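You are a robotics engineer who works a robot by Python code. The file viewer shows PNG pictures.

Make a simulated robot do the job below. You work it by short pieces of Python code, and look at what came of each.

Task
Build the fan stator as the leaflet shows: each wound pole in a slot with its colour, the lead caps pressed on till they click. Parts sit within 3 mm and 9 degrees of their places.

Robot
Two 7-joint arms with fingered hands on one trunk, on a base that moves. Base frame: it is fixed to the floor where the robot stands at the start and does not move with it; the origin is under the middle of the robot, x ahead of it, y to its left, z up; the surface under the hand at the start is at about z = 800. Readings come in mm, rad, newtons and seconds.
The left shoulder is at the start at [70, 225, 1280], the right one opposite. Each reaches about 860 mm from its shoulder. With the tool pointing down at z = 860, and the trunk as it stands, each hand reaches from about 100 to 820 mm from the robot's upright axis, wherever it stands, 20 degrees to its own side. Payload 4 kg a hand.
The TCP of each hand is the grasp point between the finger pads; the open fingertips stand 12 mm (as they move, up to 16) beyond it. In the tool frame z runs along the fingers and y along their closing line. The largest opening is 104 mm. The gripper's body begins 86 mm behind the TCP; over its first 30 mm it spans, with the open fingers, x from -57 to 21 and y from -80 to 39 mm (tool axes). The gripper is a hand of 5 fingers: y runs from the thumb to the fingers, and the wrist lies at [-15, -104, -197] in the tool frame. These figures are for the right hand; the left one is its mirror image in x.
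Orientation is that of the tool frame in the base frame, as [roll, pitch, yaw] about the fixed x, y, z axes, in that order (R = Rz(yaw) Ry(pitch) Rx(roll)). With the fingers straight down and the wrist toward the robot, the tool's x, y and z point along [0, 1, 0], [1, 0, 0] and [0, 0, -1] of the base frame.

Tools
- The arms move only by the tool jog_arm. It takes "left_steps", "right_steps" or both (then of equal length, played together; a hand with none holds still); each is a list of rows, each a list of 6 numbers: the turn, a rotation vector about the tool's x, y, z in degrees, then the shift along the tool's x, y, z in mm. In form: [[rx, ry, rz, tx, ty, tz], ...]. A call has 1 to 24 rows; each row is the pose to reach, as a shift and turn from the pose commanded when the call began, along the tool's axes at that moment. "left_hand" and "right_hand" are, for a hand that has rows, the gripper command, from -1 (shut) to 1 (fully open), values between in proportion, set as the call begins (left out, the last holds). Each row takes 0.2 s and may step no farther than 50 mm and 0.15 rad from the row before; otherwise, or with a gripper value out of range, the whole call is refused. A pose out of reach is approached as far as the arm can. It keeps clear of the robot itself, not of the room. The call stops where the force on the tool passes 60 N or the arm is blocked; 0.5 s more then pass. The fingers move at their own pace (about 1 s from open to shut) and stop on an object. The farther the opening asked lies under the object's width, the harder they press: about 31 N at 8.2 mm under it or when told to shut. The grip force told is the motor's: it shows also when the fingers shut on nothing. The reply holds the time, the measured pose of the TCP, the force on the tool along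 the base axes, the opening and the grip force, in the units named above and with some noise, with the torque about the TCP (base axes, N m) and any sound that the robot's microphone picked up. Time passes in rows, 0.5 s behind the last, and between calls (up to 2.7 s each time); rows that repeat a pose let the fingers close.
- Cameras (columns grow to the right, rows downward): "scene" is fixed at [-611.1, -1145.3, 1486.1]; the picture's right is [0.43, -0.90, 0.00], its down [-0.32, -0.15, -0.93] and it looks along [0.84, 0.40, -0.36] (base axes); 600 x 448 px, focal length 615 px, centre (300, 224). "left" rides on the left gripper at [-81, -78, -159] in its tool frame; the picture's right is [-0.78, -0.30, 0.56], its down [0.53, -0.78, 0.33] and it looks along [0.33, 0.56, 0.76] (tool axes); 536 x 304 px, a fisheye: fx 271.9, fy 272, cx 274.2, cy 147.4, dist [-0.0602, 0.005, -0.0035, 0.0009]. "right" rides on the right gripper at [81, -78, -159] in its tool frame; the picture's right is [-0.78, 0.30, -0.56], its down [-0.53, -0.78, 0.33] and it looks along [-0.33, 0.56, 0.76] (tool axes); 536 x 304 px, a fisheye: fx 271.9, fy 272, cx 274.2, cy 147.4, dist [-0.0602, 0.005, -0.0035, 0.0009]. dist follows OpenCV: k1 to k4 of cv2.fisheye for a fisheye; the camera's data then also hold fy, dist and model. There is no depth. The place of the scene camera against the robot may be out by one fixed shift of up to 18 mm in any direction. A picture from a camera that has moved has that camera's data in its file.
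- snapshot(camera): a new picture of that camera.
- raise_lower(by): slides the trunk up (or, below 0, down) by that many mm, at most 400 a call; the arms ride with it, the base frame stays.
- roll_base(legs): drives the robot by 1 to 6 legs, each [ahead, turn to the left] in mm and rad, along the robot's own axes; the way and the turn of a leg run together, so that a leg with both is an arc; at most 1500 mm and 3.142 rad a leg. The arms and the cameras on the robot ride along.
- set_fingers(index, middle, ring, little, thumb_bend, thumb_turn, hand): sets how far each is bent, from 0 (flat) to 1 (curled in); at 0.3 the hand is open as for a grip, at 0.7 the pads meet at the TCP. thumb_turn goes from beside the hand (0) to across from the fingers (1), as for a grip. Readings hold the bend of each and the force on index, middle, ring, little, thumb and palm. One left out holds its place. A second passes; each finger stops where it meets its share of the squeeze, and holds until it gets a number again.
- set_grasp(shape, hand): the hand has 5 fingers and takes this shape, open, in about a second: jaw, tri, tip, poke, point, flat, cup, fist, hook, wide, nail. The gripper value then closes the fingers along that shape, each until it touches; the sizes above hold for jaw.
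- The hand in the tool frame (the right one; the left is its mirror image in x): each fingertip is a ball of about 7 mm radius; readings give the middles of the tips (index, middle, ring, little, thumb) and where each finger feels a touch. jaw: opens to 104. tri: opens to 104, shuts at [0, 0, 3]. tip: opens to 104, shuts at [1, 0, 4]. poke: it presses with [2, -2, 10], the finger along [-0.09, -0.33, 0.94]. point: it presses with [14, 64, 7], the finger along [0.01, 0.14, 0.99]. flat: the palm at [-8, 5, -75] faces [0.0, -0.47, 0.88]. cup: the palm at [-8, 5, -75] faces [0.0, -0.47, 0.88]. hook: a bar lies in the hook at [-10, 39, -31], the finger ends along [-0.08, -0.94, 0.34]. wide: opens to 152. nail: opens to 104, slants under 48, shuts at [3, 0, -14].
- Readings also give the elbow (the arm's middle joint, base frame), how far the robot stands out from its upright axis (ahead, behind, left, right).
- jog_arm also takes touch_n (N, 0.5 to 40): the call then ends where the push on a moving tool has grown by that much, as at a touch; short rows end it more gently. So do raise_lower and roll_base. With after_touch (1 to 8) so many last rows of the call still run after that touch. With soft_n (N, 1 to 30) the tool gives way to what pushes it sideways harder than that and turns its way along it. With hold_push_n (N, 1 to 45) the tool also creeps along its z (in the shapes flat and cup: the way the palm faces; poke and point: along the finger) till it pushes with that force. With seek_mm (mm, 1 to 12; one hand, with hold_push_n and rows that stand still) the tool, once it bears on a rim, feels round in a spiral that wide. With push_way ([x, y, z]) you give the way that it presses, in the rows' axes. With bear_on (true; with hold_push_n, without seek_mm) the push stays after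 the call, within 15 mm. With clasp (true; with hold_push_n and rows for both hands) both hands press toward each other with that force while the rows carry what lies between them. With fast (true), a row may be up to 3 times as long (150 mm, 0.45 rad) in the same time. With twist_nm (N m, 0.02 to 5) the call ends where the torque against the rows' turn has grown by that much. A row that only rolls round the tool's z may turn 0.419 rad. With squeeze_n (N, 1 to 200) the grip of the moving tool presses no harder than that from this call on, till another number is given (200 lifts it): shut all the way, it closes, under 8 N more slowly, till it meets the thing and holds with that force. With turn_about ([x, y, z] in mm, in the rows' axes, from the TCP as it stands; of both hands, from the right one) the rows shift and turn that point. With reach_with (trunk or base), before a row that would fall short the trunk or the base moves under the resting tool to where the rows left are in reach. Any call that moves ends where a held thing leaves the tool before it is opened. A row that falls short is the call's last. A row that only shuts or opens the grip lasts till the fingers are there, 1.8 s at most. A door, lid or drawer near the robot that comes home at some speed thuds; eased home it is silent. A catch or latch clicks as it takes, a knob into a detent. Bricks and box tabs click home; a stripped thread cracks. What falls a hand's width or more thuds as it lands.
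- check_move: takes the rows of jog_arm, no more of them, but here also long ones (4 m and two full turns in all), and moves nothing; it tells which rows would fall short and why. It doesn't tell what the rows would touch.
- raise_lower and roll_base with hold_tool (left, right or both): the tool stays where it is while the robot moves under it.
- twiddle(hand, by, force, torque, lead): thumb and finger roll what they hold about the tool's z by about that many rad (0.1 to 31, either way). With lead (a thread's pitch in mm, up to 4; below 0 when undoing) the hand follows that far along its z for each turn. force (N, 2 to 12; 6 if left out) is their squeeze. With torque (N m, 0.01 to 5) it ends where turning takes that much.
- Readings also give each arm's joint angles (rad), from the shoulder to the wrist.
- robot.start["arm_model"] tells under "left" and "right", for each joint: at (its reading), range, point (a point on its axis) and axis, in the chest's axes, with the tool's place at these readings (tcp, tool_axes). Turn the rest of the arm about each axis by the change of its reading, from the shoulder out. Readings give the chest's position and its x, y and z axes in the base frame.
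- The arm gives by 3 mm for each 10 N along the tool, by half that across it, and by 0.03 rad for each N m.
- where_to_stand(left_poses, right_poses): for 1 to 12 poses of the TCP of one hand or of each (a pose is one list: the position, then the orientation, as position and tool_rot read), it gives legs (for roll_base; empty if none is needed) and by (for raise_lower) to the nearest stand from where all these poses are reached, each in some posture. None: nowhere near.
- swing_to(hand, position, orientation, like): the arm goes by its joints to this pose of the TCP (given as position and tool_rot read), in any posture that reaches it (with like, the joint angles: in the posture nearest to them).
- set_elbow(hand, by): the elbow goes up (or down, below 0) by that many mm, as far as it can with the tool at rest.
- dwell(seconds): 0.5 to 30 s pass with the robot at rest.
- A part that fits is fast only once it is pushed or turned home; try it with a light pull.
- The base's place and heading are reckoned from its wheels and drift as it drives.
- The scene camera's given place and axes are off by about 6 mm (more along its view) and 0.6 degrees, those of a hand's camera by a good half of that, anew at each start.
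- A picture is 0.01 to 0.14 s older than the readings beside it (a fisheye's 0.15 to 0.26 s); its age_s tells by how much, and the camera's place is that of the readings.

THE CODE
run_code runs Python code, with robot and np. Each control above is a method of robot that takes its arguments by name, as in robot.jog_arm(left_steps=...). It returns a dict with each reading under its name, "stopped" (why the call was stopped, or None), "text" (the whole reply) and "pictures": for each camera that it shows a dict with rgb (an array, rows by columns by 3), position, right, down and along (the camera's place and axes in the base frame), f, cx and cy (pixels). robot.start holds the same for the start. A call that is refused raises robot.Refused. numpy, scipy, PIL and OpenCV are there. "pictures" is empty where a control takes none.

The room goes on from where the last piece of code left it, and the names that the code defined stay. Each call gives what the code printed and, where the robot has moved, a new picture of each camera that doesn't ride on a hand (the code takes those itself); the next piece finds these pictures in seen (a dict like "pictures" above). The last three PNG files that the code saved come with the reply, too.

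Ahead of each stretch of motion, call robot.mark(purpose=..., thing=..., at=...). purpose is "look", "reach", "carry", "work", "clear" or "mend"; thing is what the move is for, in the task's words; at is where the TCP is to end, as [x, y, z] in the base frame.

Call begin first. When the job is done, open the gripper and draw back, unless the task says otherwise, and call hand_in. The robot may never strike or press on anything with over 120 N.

Request:
begin()

```text
The code runs in /workdir/runs/start0.
time: 0.0
left_position: [538.8, 286.0, 1174.4]
left_tool_rot: [3.14, -0.001, 1.571]
left_contact_force: [0.6, -0.8, -0.5]
left_ft_torque: [0.01, -0.02, 0.0]
left_width: 103.5
left_grip_force: 0.1
left_shape: jaw
left_bend: [0.3, 0.3, 0.3, 0.3, 0.3, 0.97]
left_finger forces: [0.0, 0.0, 0.1, 0.1, 0.0, 0.0]
left_fingertips: [[-5.8, 57.9, 3.5], [10.7, 58.5, 3.9], [27.7, 59.6, 0.2], [43.1, 57.6, -18.8], [0.0, -59.2, 2.0]]
left_joint angles: [1.049, 0.923, -0.578, 1.984, 0.997, -1.728, 0.681]
left_elbow: [256.6, 482.6, 1188.7]
right_position: [490.0, -139.8, 1106.0]
right_tool_rot: [-3.141, -0.001, 1.571]
right_contact_force: [-0.1, -0.3, 0.0]
right_ft_torque: [-0.02, -0.01, 0.04]
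right_width: 103.4
right_grip_force: 0.1
right_shape: jaw
right_bend: [0.3, 0.3, 0.3, 0.3, 0.3, 0.97]
right_finger forces: [0.0, 0.0, 0.1, 0.1, 0.0, 0.1]
right_fingertips: [[5.9, 58.1, 2.6], [-11.2, 59.2, 3.9], [-28.3, 58.3, 0.7], [-43.1, 57.7, -19.3], [0.0, -59.5, 2.1]]
right_joint angles: [1.18, 0.738, -1.044, 2.21, -2.302, 1.754, -1.946]
right_elbow: [307.6, -434.0, 1194.0]
trunk travel left (down, up): [-775.0, 165.0]
robot x, y, heading: [1.5, -1.3, 0.0]
stands out: [616.0, 270.0, 563.0, 510.0]
chest position: [0.9, -0.8, 1279.0]
chest axes: [[1.0, 0.0, -0.0002], [0.0, 1.0, -0.0001], [0.0002, 0.0001, 1.0]]
at 0 s; pictures: scene
```

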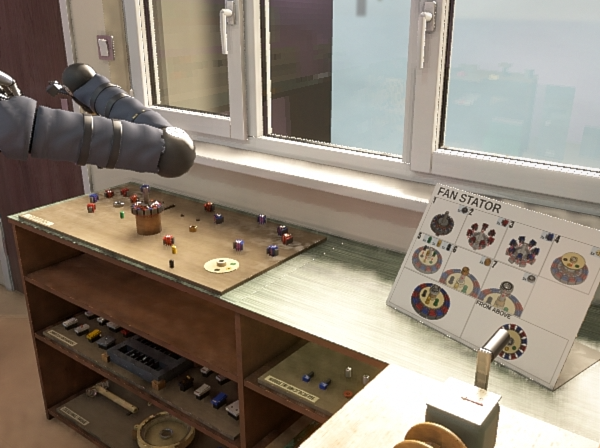

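```python
from PIL import Image
import numpy as np, cv2
print(robot.start.keys())
print(robot.start['arm_model'])
P={}
for c in ['scene','left','right']:
    r=robot.snapshot(camera=c)
    p=r['pictures'][c]; P[c]=p
    print(c,{k:v for k,v in p.items() if k!='rgb'})
    im=Image.fromarray(p['rgb']); im.resize((im.width*2,im.height*2),Image.LANCZOS).save(f'{c}0.png')
```

```text
dict_keys(['stopped', 'text', 'time', 'left_position', 'left_tool_rot', 'left_contact_force', 'left_ft_torque', 'left_width', 'left_grip_force', 'left_shape', 'left_bend', 'left_finger forces', 'left_fingertips', 'left_joint angles', 'left_elbow', 'right_position', 'right_tool_rot', 'right_contact_force', 'right_ft_torque', 'right_width', 'right_grip_force', 'right_shape', 'right_bend', 'right_finger forces', 'right_fingertips', 'right_joint angles', 'right_elbow', 'trunk travel left (down, up)', 'robot x, y, heading', 'stands out', 'chest position', 'chest axes', 'pictures', 'arm_model'])
{'left': {'at': [1.04824, 0.9238, -0.57701, 1.98479, 0.99623, -1.72857, 0.68155], 'range': [[-1.15192, 2.96706], [-0.40143, 2.56563], [-2.56563, 2.56563], [0.03491, 2.51327], [-2.86234, 2.86234], [-2.00713, 2.00713], [-3.00197, 3.00197]], 'point': [[69.8, 154.9, 0.1], [69.8, 224.9, 0.1], [121.5, 303.9, -29.7], [258.1, 481.7, -88.9], [325.4, 431.9, -32.1], [434.6, 300.8, 91.7], [467.7, 300.8, 47.8]], 'axis': [[0.0, -1.0, -0.0001], [0.4989, 0.0, 0.8667], [-0.5224, -0.7979, 0.3007], [0.3075, -0.5052, -0.8064], [-0.5179, 0.6221, -0.5872], [-0.503, -0.7767, -0.3791], [-0.6019, 0.0, 0.7986]], 'slides': [False, False, False, False, False, False, False], 'tcp': [539.0, 285.8, -105.6], 'tool_axes': [[-0.0001, 1.0, 0.0], [1.0, 0.0001, 0.0001], [0.0001, 0.0, -1.0]]}, 'right': {'at': [1.18037, 0.73845, -1.04423, 2.20976,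 -2.30244, 1.75493, -1.94622], 'range': [[-1.15192, 2.96706], [-0.40143, 2.56563], [-2.56563, 2.56563], [0.03491, 2.51327], [-2.86234, 2.86234], [-2.00713, 2.00713], [-3.00197, 3.00197]], 'point': [[69.8, -155.1, 0.1], [69.8, -225.1, 0.1], [137.5, -291.7, -27.8], [310.1, -434.4, -87.9], [347.3, -346.8, -53.5], [384.8, -154.0, 23.1], [417.9, -154.0, -20.9]], 'axis': [[0.0, -1.0, -0.0001], [-0.3804, 0.0, -0.9248], [0.684, -0.6731, -0.2814], [0.0161, -0.3717, 0.9282], [0.1775, 0.9147, 0.3632], [-0.7429, 0.3666, -0.5601], [0.602, 0.0001, -0.7985]], 'slides': [False, False, False, False, False, False, False], 'tcp': [489.3, -139.0, -174.2], 'tool_axes': [[0.0, 1.0, 0.0], [1.0, 0.0, 0.0002], [0.0002, 0.0, -1.0]]}}
scene {'position': array([ -611.1, -1145.3,  1486.1]), 'right': array([ 0.4304, -0.9026,  0.    ]), 'down': array([-0.3212, -0.1532, -0.9345]), 'along': array([ 0.8435,  0.4023, -0.3559]), 'f': 615.4, 'cx': 300.0, 'cy': 224.0, 'age_s': 0.094}
left {'position': array([ 460.9,  206.8, 1332.2]), 'right': array([-0.2954, -0.7769, -0.5561]), 'down': array([-0.7774,  0.5338, -0.3329]), 'along': array([ 0.5554,  0.3339, -0.7615]), 'f': 271.9, 'cx': 274.2, 'cy': 147.4, 'fy': 272.0, 'dist': array([-0.0602,  0.005 , -0.0035,  0.0009]), 'model': 'fisheye', 'age_s': 0.229}
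right {'position': array([ 411.5,  -57.1, 1263.1]), 'right': array([ 0.2968, -0.776 ,  0.5566]), 'down': array([-0.7776, -0.5347, -0.3309]), 'along': array([ 0.5543, -0.3346, -0.7621]), 'f': 271.9, 'cx': 274.2, 'cy': 147.4, 'fy': 272.0, 'dist': array([-0.0602,  0.005 , -0.0035,  0.0009]), 'model': 'fisheye', 'age_s': 0.208}
at 0 s; pictures: scene0.png, left0.png, right0.png
```

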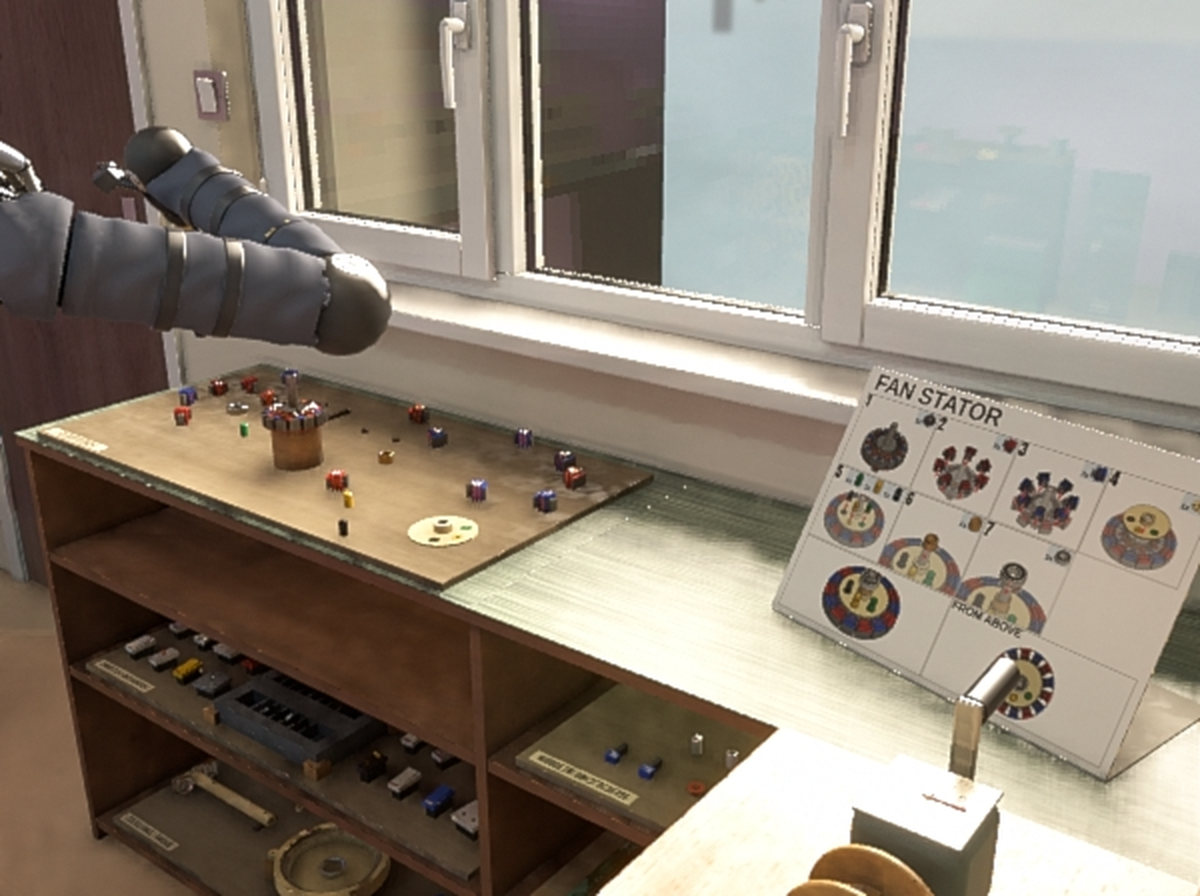

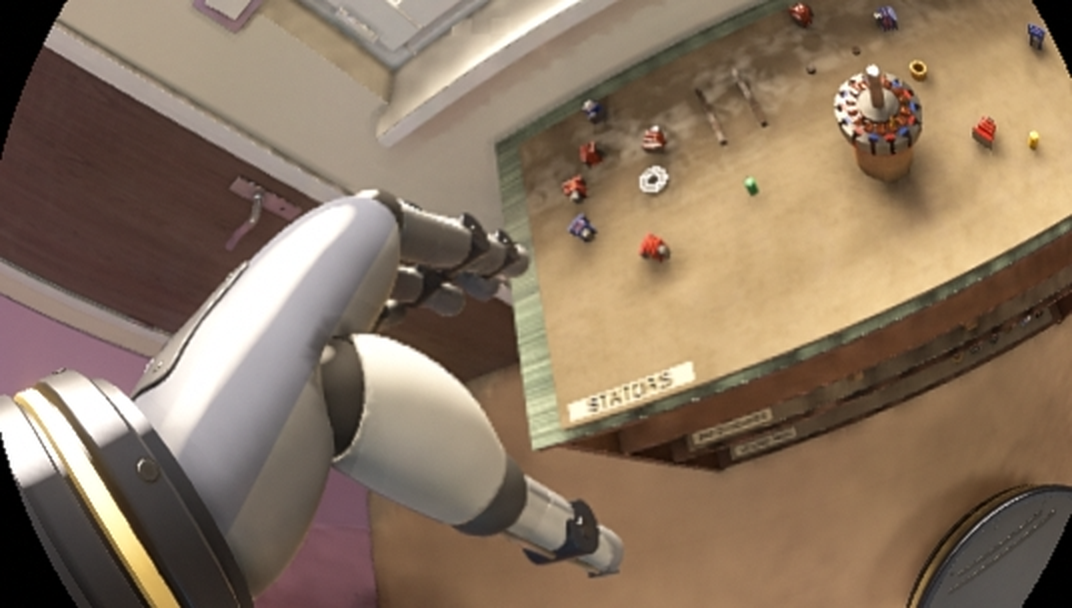

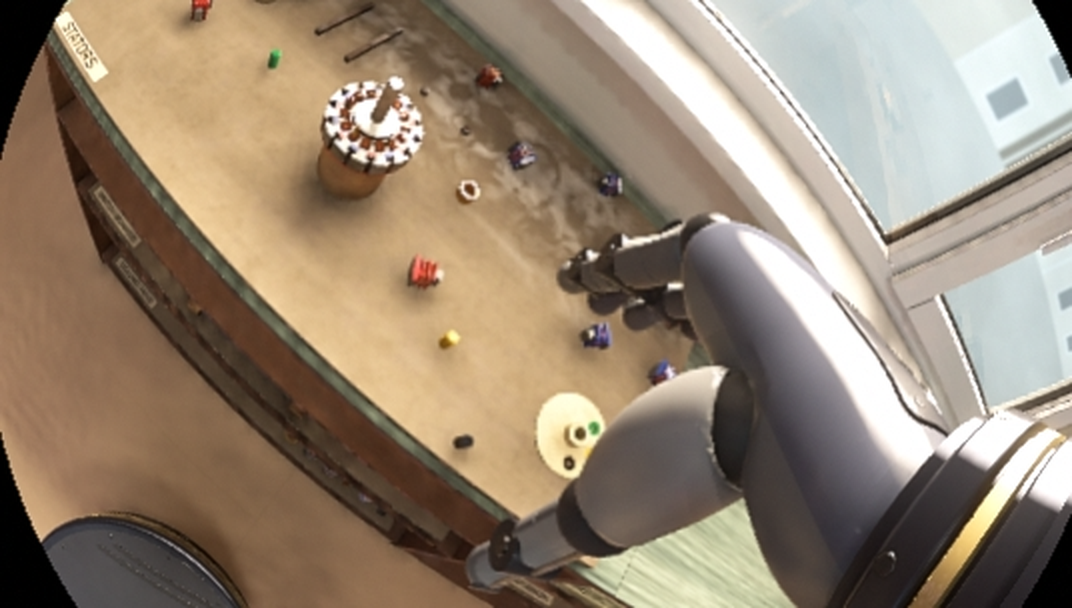

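```python
def avg(c,n=8):
    ims=[];
    for i in range(n):
        p=robot.snapshot(camera=c)['pictures'][c]; ims.append(p['rgb'].astype(np.float32))
    q=dict(p); q['rgb']=np.mean(ims,0); return q
def crop(p,x0,y0,x1,y1,s,name=None,interp=cv2.INTER_CUBIC):
    a=np.clip(p['rgb'],0,255).astype(np.float32)[y0:y1,x0:x1]
    b=np.clip(cv2.resize(a,None,fx=s,fy=s,interpolation=interp),0,255).astype(np.uint8)
    if name: Image.fromarray(b).save(name)
    return b
S0=avg('scene',12)
crop(S0,380,175,600,400,6,'a.png')
crop(S0,0,170,335,305,4,'b.png')
r=robot.snapshot(camera='scene'); print(r['text'])
```

```text
taken
at 0 s; pictures: a.png, b.png
```

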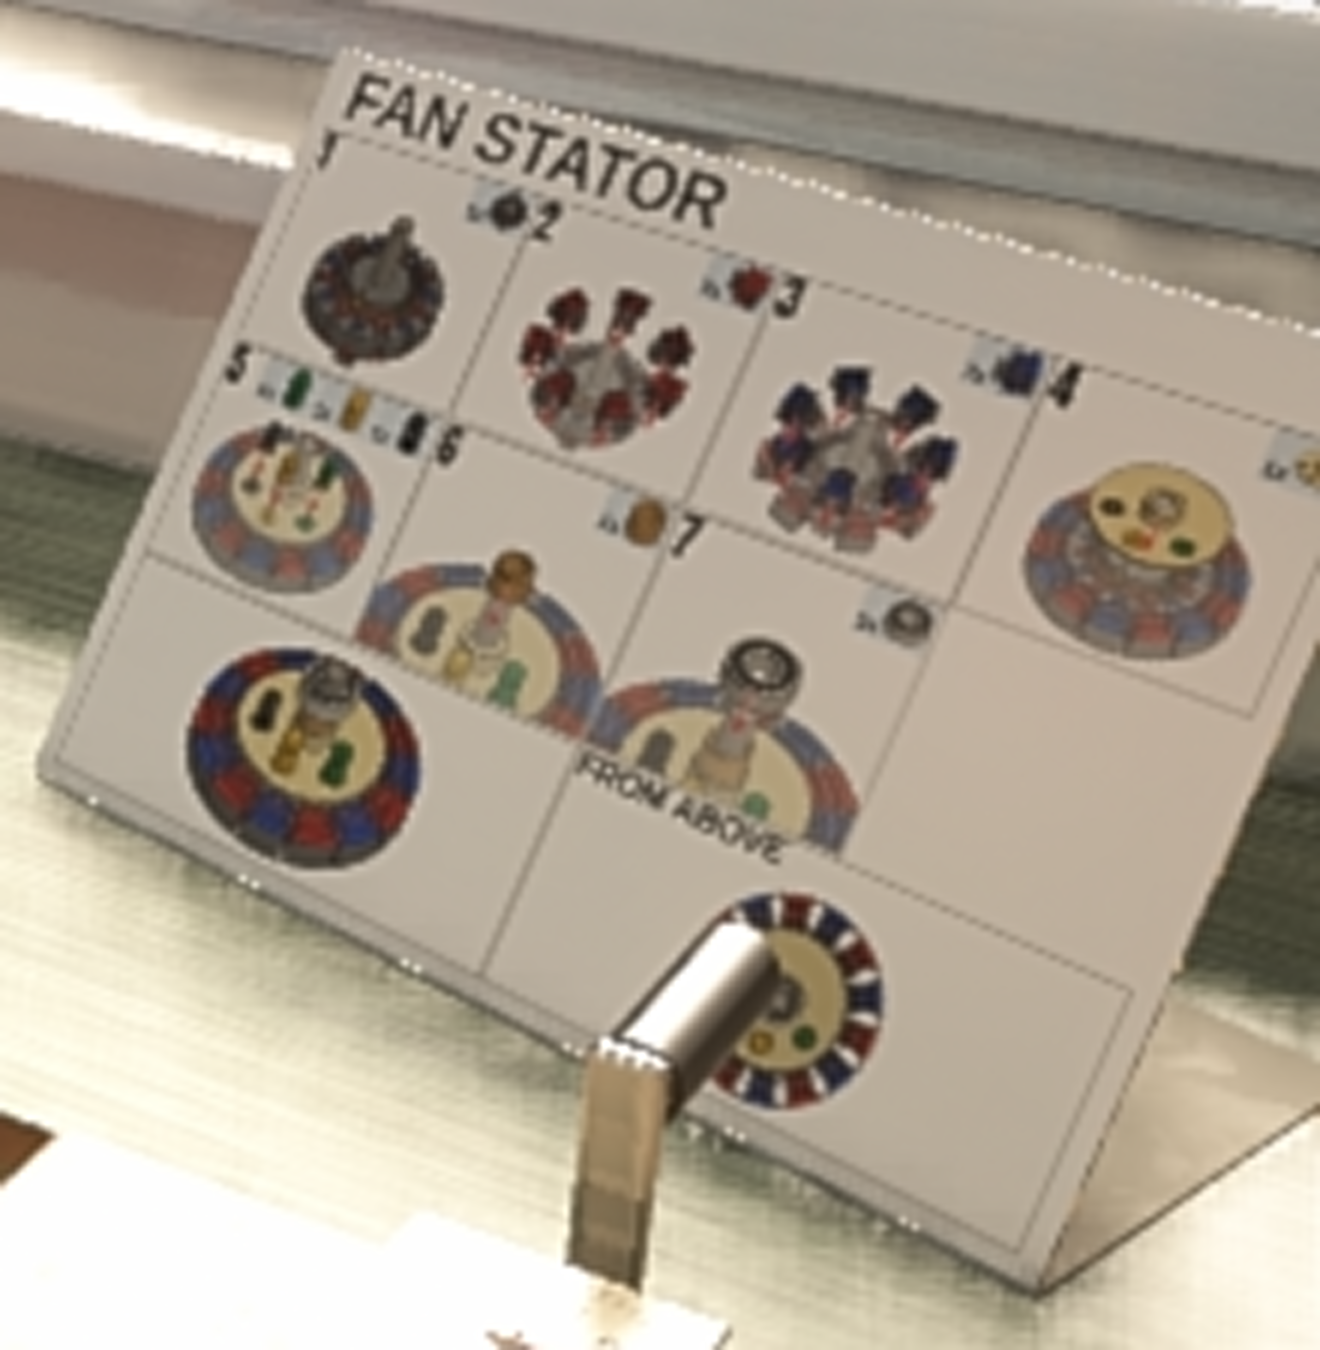

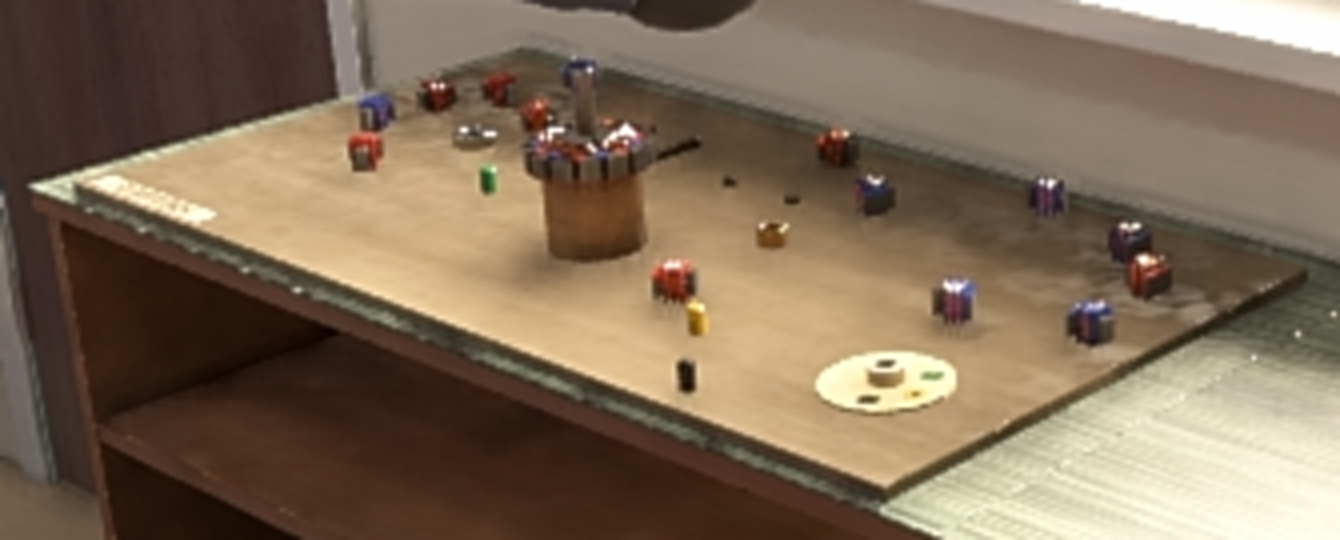

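```python
L0=avg('left',12); R0=avg('right',12)
src=np.float32([[380+345/6,175+50/6],[380+1500/6,175+385/6],[380+1040/6,175+1295/6],[380+40/6,175+775/6]])
# right-top corner estimated
dst=np.float32([[0,0],[1500,0],[1500,1150],[0,1150]])
H=cv2.getPerspectiveTransform(src-0.5,dst)
w=cv2.warpPerspective(S0['rgb'].astype(np.float32),H,(1500,1150),flags=cv2.INTER_LANCZOS4)
Image.fromarray(np.clip(w*1.2,0,255).astype(np.uint8)).save('a.png')
crop(L0,260,0,536,150,5,'b.png')
crop(R0,80,0,360,260,5,'c.png')
```

```text
at 0 s; pictures: a.png, b.png, c.png
```

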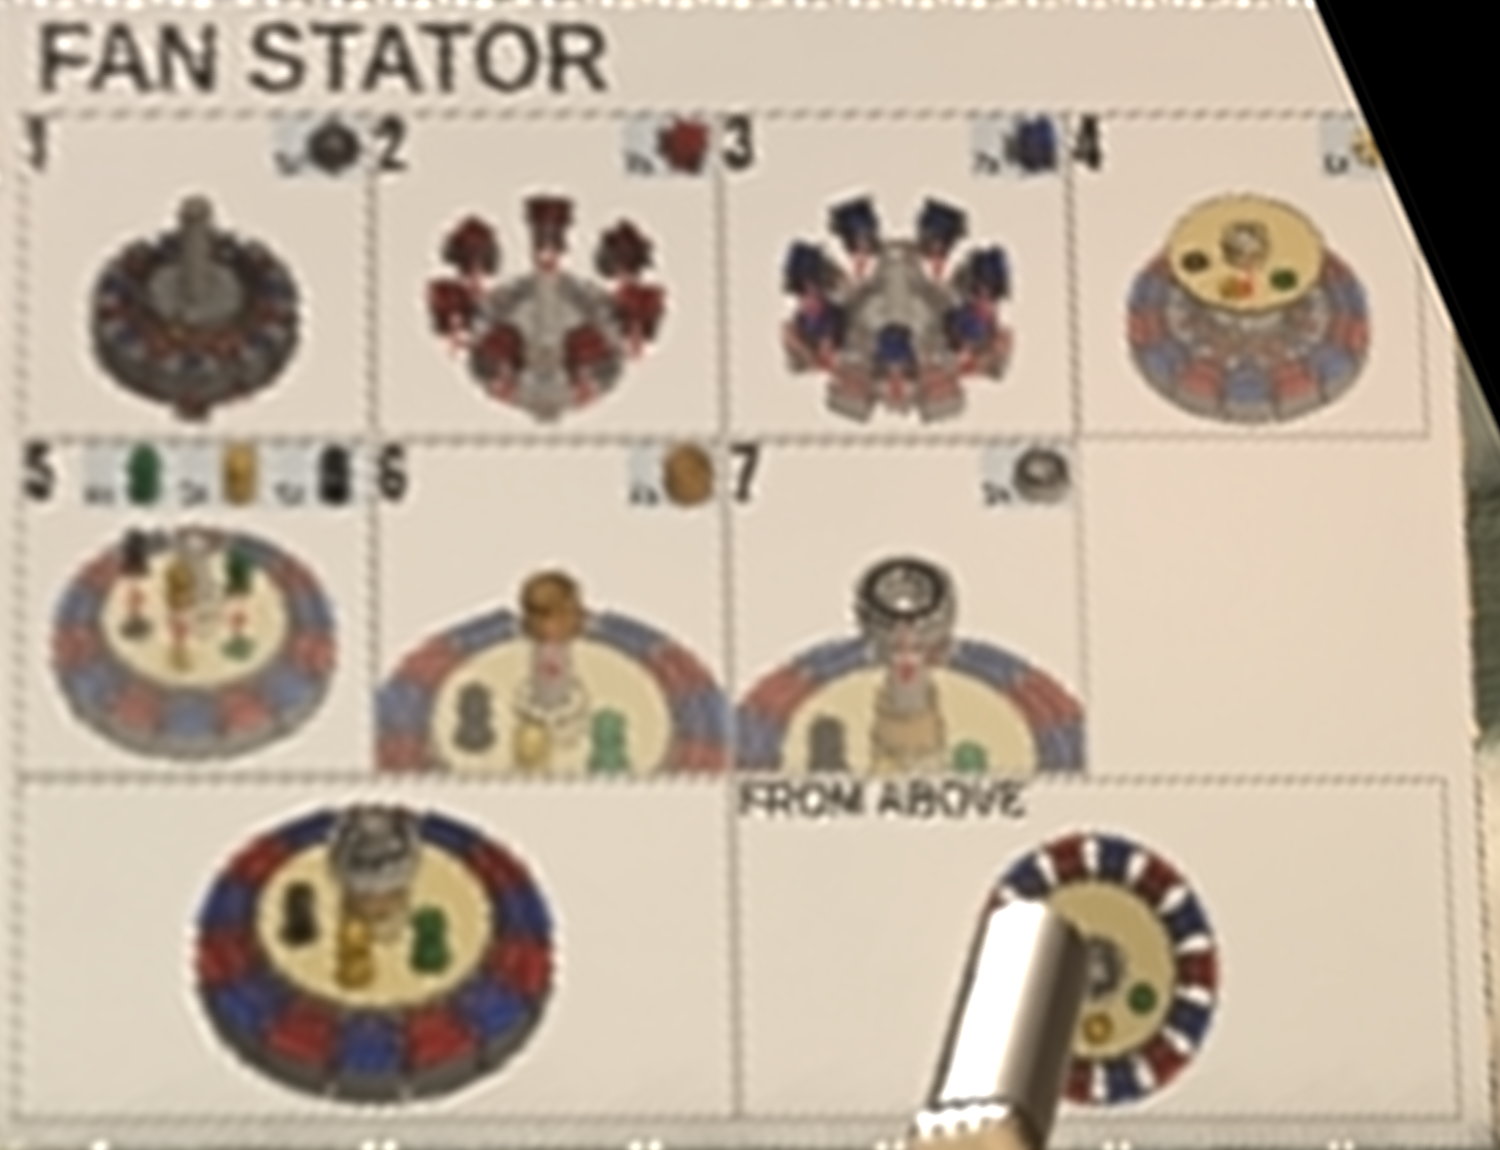

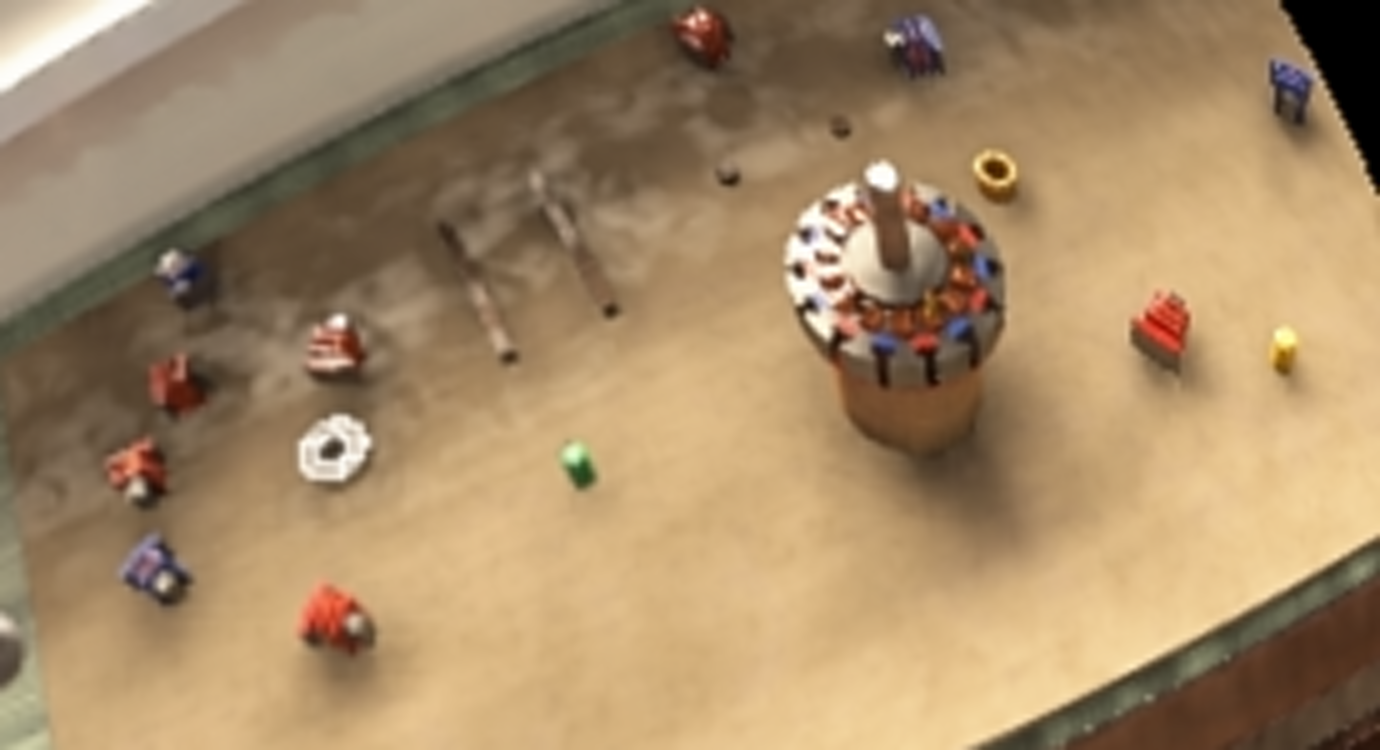

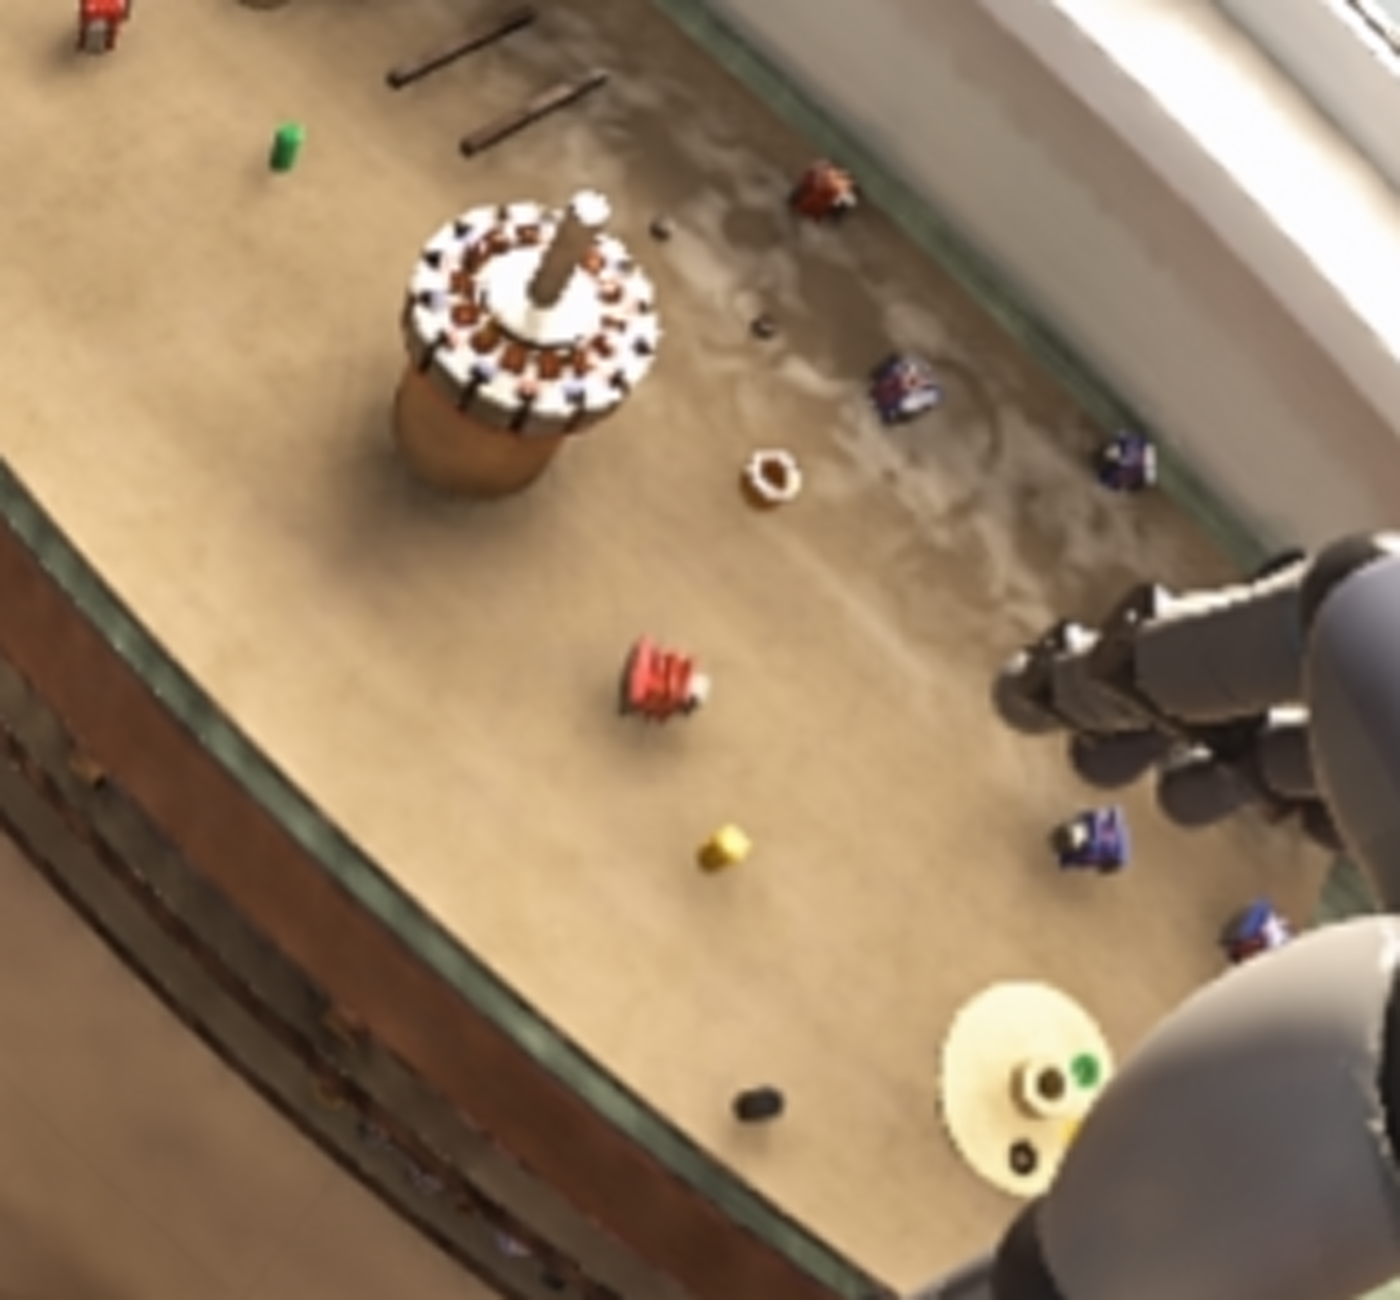

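```python
from scipy.spatial.transform import Rotation as Rot
def camR(p):
    R=np.stack([p['right'],p['down'],p['along']]).astype(float)
    U,_,Vt=np.linalg.svd(R); return U@Vt
def proj(p,X):
    X=np.asarray(X,float); c=(X-p['position'])@camR(p).T
    if p.get('model')=='fisheye':
        r=np.hypot(c[...,0],c[...,1])+1e-12; th=np.arctan2(r,c[...,2]); k=p['dist']
        td=th*(1+k[0]*th**2+k[1]*th**4+k[2]*th**6+k[3]*th**8)
        return np.stack([p['f']*td*c[...,0]/r+p['cx'],p['fy']*td*c[...,1]/r+p['cy']],-1)
    return np.stack([p['f']*c[...,0]/c[...,2]+p['cx'],p['f']*c[...,1]/c[...,2]+p['cy']],-1)
def ray(p,uv):
    u,v=uv
    if p.get('model')=='fisheye':
        x=(u-p['cx'])/p['f']; y=(v-p['cy'])/p['fy']; td=np.hypot(x,y)+1e-12; k=p['dist']; th=td
        for i in range(20): th=td/(1+k[0]*th**2+k[1]*th**4+k[2]*th**6+k[3]*th**8)
        d=np.array([np.sin(th)*x/td,np.sin(th)*y/td,np.cos(th)])
    else:
        d=np.array([(u-p['cx'])/p['f'],(v-p['cy'])/p['f'],1]); d/=np.linalg.norm(d)
    return d@camR(p)
def onz(p,uv,z):
    d=ray(p,uv); return p['position']+d*(z-p['position'][2])/d[2]
def tri(obs):
    A=np.zeros((3,3)); b=np.zeros(3)
    for p,uv in obs:
        d=ray(p,uv); M=np.eye(3)-np.outer(d,d); A+=M; b+=M@p['position']
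    X=np.linalg.solve(A,b)
    return X,[np.round(proj(p,X)-uv,1) for p,uv in obs]
def ortho(p,z,x0,x1,y0,y1,s):
    # image: up = +x, right = -y
    xs=np.arange(x1,x0,-1/s); ys=np.arange(y1,y0,-1/s)
    Y,X=np.meshgrid(ys,xs); uv=proj(p,np.stack([X,Y,np.full_like(X,z)],-1)).astype(np.float32)
    return np.clip(cv2.remap(p['rgb'].astype(np.float32),uv[...,0],uv[...,1],cv2.INTER_CUBIC),0,255).astype(np.uint8)
def grid(im,x0,x1,y0,y1,s,step,col=(0,255,255),full=False):
    im=im.copy(); h,w=im.shape[:2]
    for x in np.arange(np.ceil(x0/step)*step,x1,step):
        r=int((x1-x)*s); cv2.line(im,(0,r),(w if full else 12,r),col,1); cv2.putText(im,str(int(x)),(14,r+4),0,0.45,col,1)
    for y in np.arange(np.ceil(y0/step)*step,y1,step):
        c=int((y1-y)*s); cv2.line(im,(c,0),(c,h if full else 12),col,1); cv2.putText(im,str(int(y)),(c-12,26),0,0.45,col,1)
    return im
def cl(u,v): return np.array([260+(u+.5)/5-.5,(v+.5)/5-.5])
def cr(u,v): return np.array([80+(u+.5)/5-.5,(v+.5)/5-.5])
def cs(u,v): return np.array([(u+.5)/4-.5,170+(v+.5)/4-.5])
for n,l,r,s in [('shaft top',(881,176),(590,208),(583,65)),('shaft base',(897,262),(543,296),None),('sleeve top',(994,168),(772,474),(772,228)),('green',(577,463),(286,146),(488,179)),('yellow',(1284,347),(724,848),(697,318)),('rod1',(509,355),(396,79),None),('rod2',(611,310),(467,150),None),('dot1',(728,176),(659,231),(729,181)),('dot2',(840,127),(764,326),(792,199)),('red',(1162,327),(660,682),(674,281)),('redfar',(704,35),(825,190),(836,148)),('blue',(915,45),(903,390),(875,194)),('blue2',(1290,90),(1093,840),(954,301))]:
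    print(n,*tri([(L0,cl(*l)),(R0,cr(*r))]))
    if s: print('   with scene',*tri([(L0,cl(*l)),(R0,cr(*r)),(S0,cs(*s))]))
```

```text
shaft top [745.05450541  -1.71746169 938.29328062] [array([0.9, 2.6]), array([ 2.3, -1.9])]
   with scene [ 7.39668496e+02 -6.18832382e-01  9.47966377e+02] [array([1.8, 1.1]), array([ 2.4, -4.2]), array([-0.6,  1.6])]
shaft base [744.46100786  -2.545236   887.00314294] [array([0.7, 2.1]), array([ 1.9, -1.5])]
sleeve top [ 803.62396764 -123.02619128  811.22795366] [array([0.8, 2.2]), array([ 2. , -1.7])]
   with scene [ 796.00268481 -118.87252629  823.09665072] [array([1.6, 1.6]), array([ 1.6, -3.1]), array([-0.2,  0.8])]
green [804.03153081 154.97855202 807.4820115 ] [array([0.9, 2.4]), array([ 2. , -1.7])]
   with scene [797.56326606 153.25939102 818.48989141] [array([1.7, 1.5]), array([ 1.7, -3.1]), array([-0.3,  0.9])]
yellow [ 637.00565157 -177.09170621  811.46759314] [array([0.7, 2. ]), array([ 1.8, -1.7])]
   with scene [ 632.46091371 -171.3538777   823.897191  ] [array([1.5, 1.4]), array([ 1. , -3.1]), array([-0.1,  0.6])]
rod1 [885.19971085 147.64261663 799.44877311] [array([0.8, 2.1]), array([ 1.8, -1.5])]
rod2 [873.51197052  90.71433789 797.56666237] [array([0.8, 2.2]), array([ 1.9, -1.5])]
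dot1 [903.00017558 -11.93484404 796.75357232] [array([0.8, 2.2]), array([ 2. , -1.5])]
   with scene [892.06827505  -9.87667935 810.7957001 ] [array([1.7, 1.4]), array([ 1.6, -3.2]), array([-0.2,  1.1])]
dot2 [887.72018305 -83.15786343 799.06164731] [array([0.7, 2. ]), array([ 1.8, -1.4])]
   with scene [878.05188694 -79.73127633 811.78910053] [array([1.5, 1.2]), array([ 1.4, -2.8]), array([-0.2,  1. ])]
red [ 682.72396729 -124.94142125  812.49066415] [array([0.8, 2.2]), array([ 1.9, -1.8])]
   with scene [ 676.56831227 -119.91803392  825.66680869] [array([1.8, 1.7]), array([ 1. , -3.4]), array([0.1, 0.6])]
redfar [982.58406767 -66.23380523 814.33182076] [array([0.7, 1.8]), array([ 1.7, -1.2])]
   with scene [970.63123177 -62.70439252 824.90907872] [array([1.5, 1.7]), array([ 0.9, -2.2]), array([0.4, 0.2])]
blue [ 898.04330114 -157.57280045  809.26933748] [array([0.7, 1.8]), array([ 1.7, -1.3])]
   with scene [ 886.19696481 -151.52610754  824.126028  ] [array([1.5, 1. ]), array([ 1.3, -3. ]), array([-0.2,  1.1])]
blue2 [ 738.56574887 -333.08846576  809.11782856] [array([0.6, 1.7]), array([ 1.6, -1.2])]
   with scene [ 727.57329816 -318.51045787  827.39292236] [array([1.6, 1.4]), array([ 0.6, -2.8]), array([0.2, 0.5])]
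at 0 s; pictures: none, as the robot has not moved
```

```python
ims=[]
for p,n in [(L0,'a'),(R0,'b'),(S0,'c')]:
    im=ortho(p,803,450,1100,-550,550,1.3); im=grid(im,450,1100,-550,550,1.3,50); Image.fromarray(im).save(n+'.png')
```

```text
at 0 s; pictures: a.png, b.png, c.png
```

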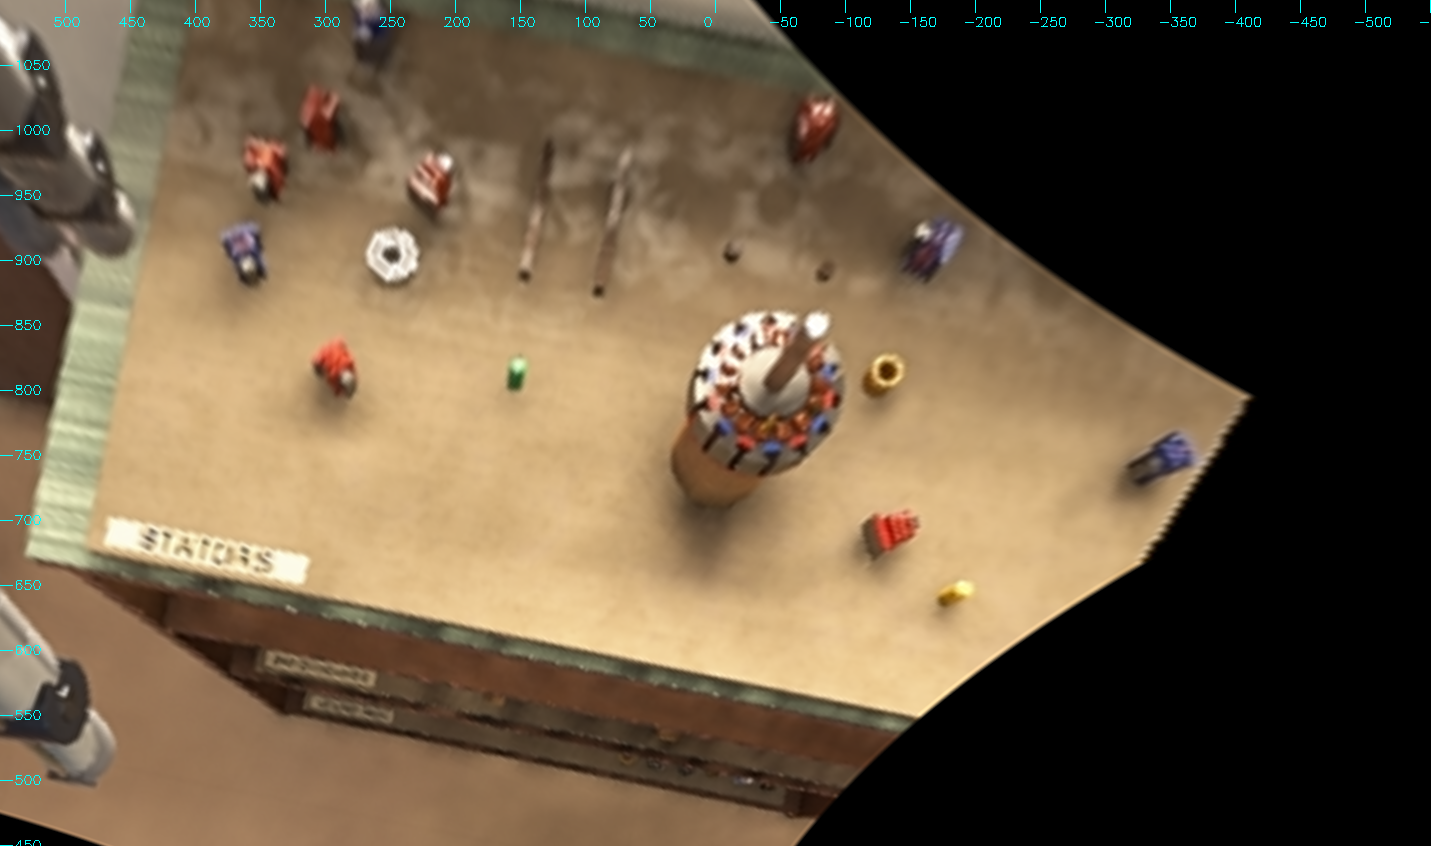

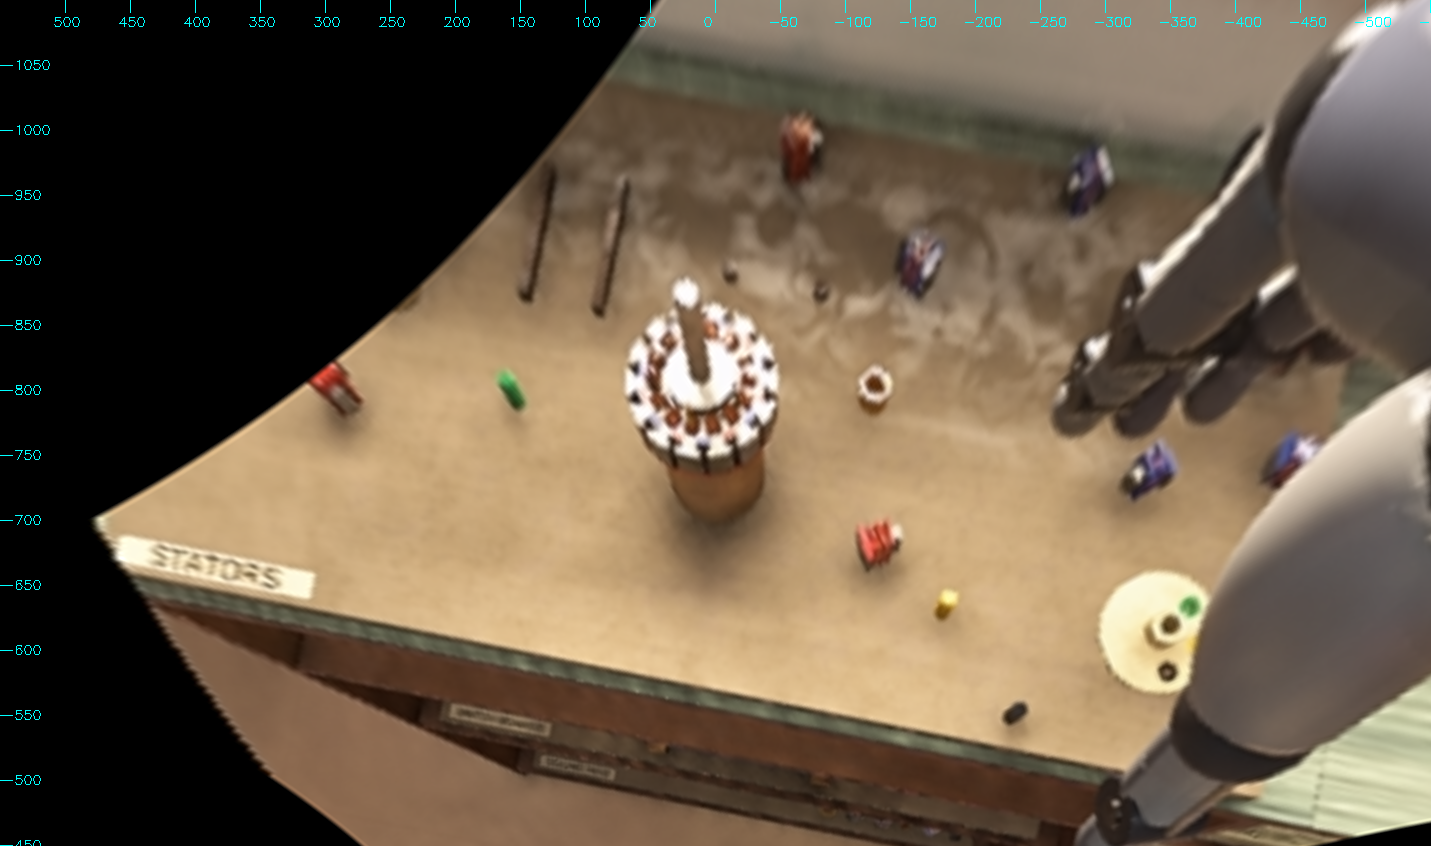

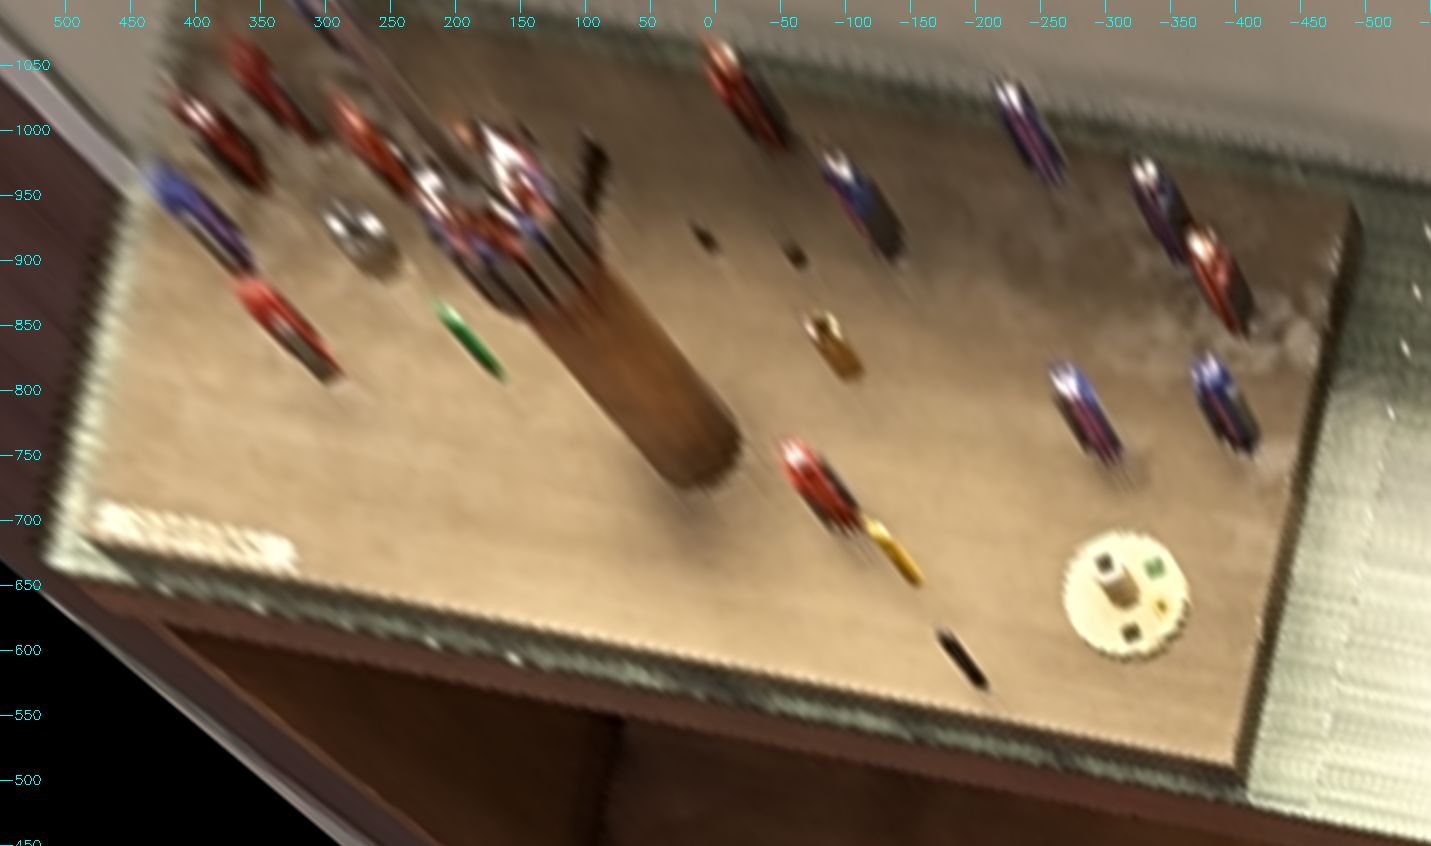

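```python
def gridpx(b,x0,y0,s,step=20):
    b=b.copy(); h,w=b.shape[:2]
    for u in range(int(np.ceil(x0/step)*step),int(x0+w/s),step):
        c=int((u-x0+.5)*s); cv2.line(b,(c,0),(c,10),(0,255,255),1); cv2.putText(b,str(u),(c-12,24),0,0.45,(0,255,255),1)
    for v in range(int(np.ceil(y0/step)*step),int(y0+h/s),step):
        c=int((v-y0+.5)*s); cv2.line(b,(0,c),(10,c),(0,255,255),1); cv2.putText(b,str(v),(12,c+4),0,0.45,(0,255,255),1)
    return b
def show(p,x0,y0,x1,y1,s,name,step=20,gain=1):
    q=dict(p); q['rgb']=p['rgb'].astype(np.float32)*gain
    Image.fromarray(gridpx(crop(q,x0,y0,x1,y1,s),x0,y0,s,step)).save(name)
show(L0,0,0,536,304,3,'a.png'); show(R0,0,0,536,304,3,'b.png'); show(S0,100,80,460,300,4,'c.png',gain=0.9)
```

```text
at 0 s; pictures: a.png, b.png, c.png
```

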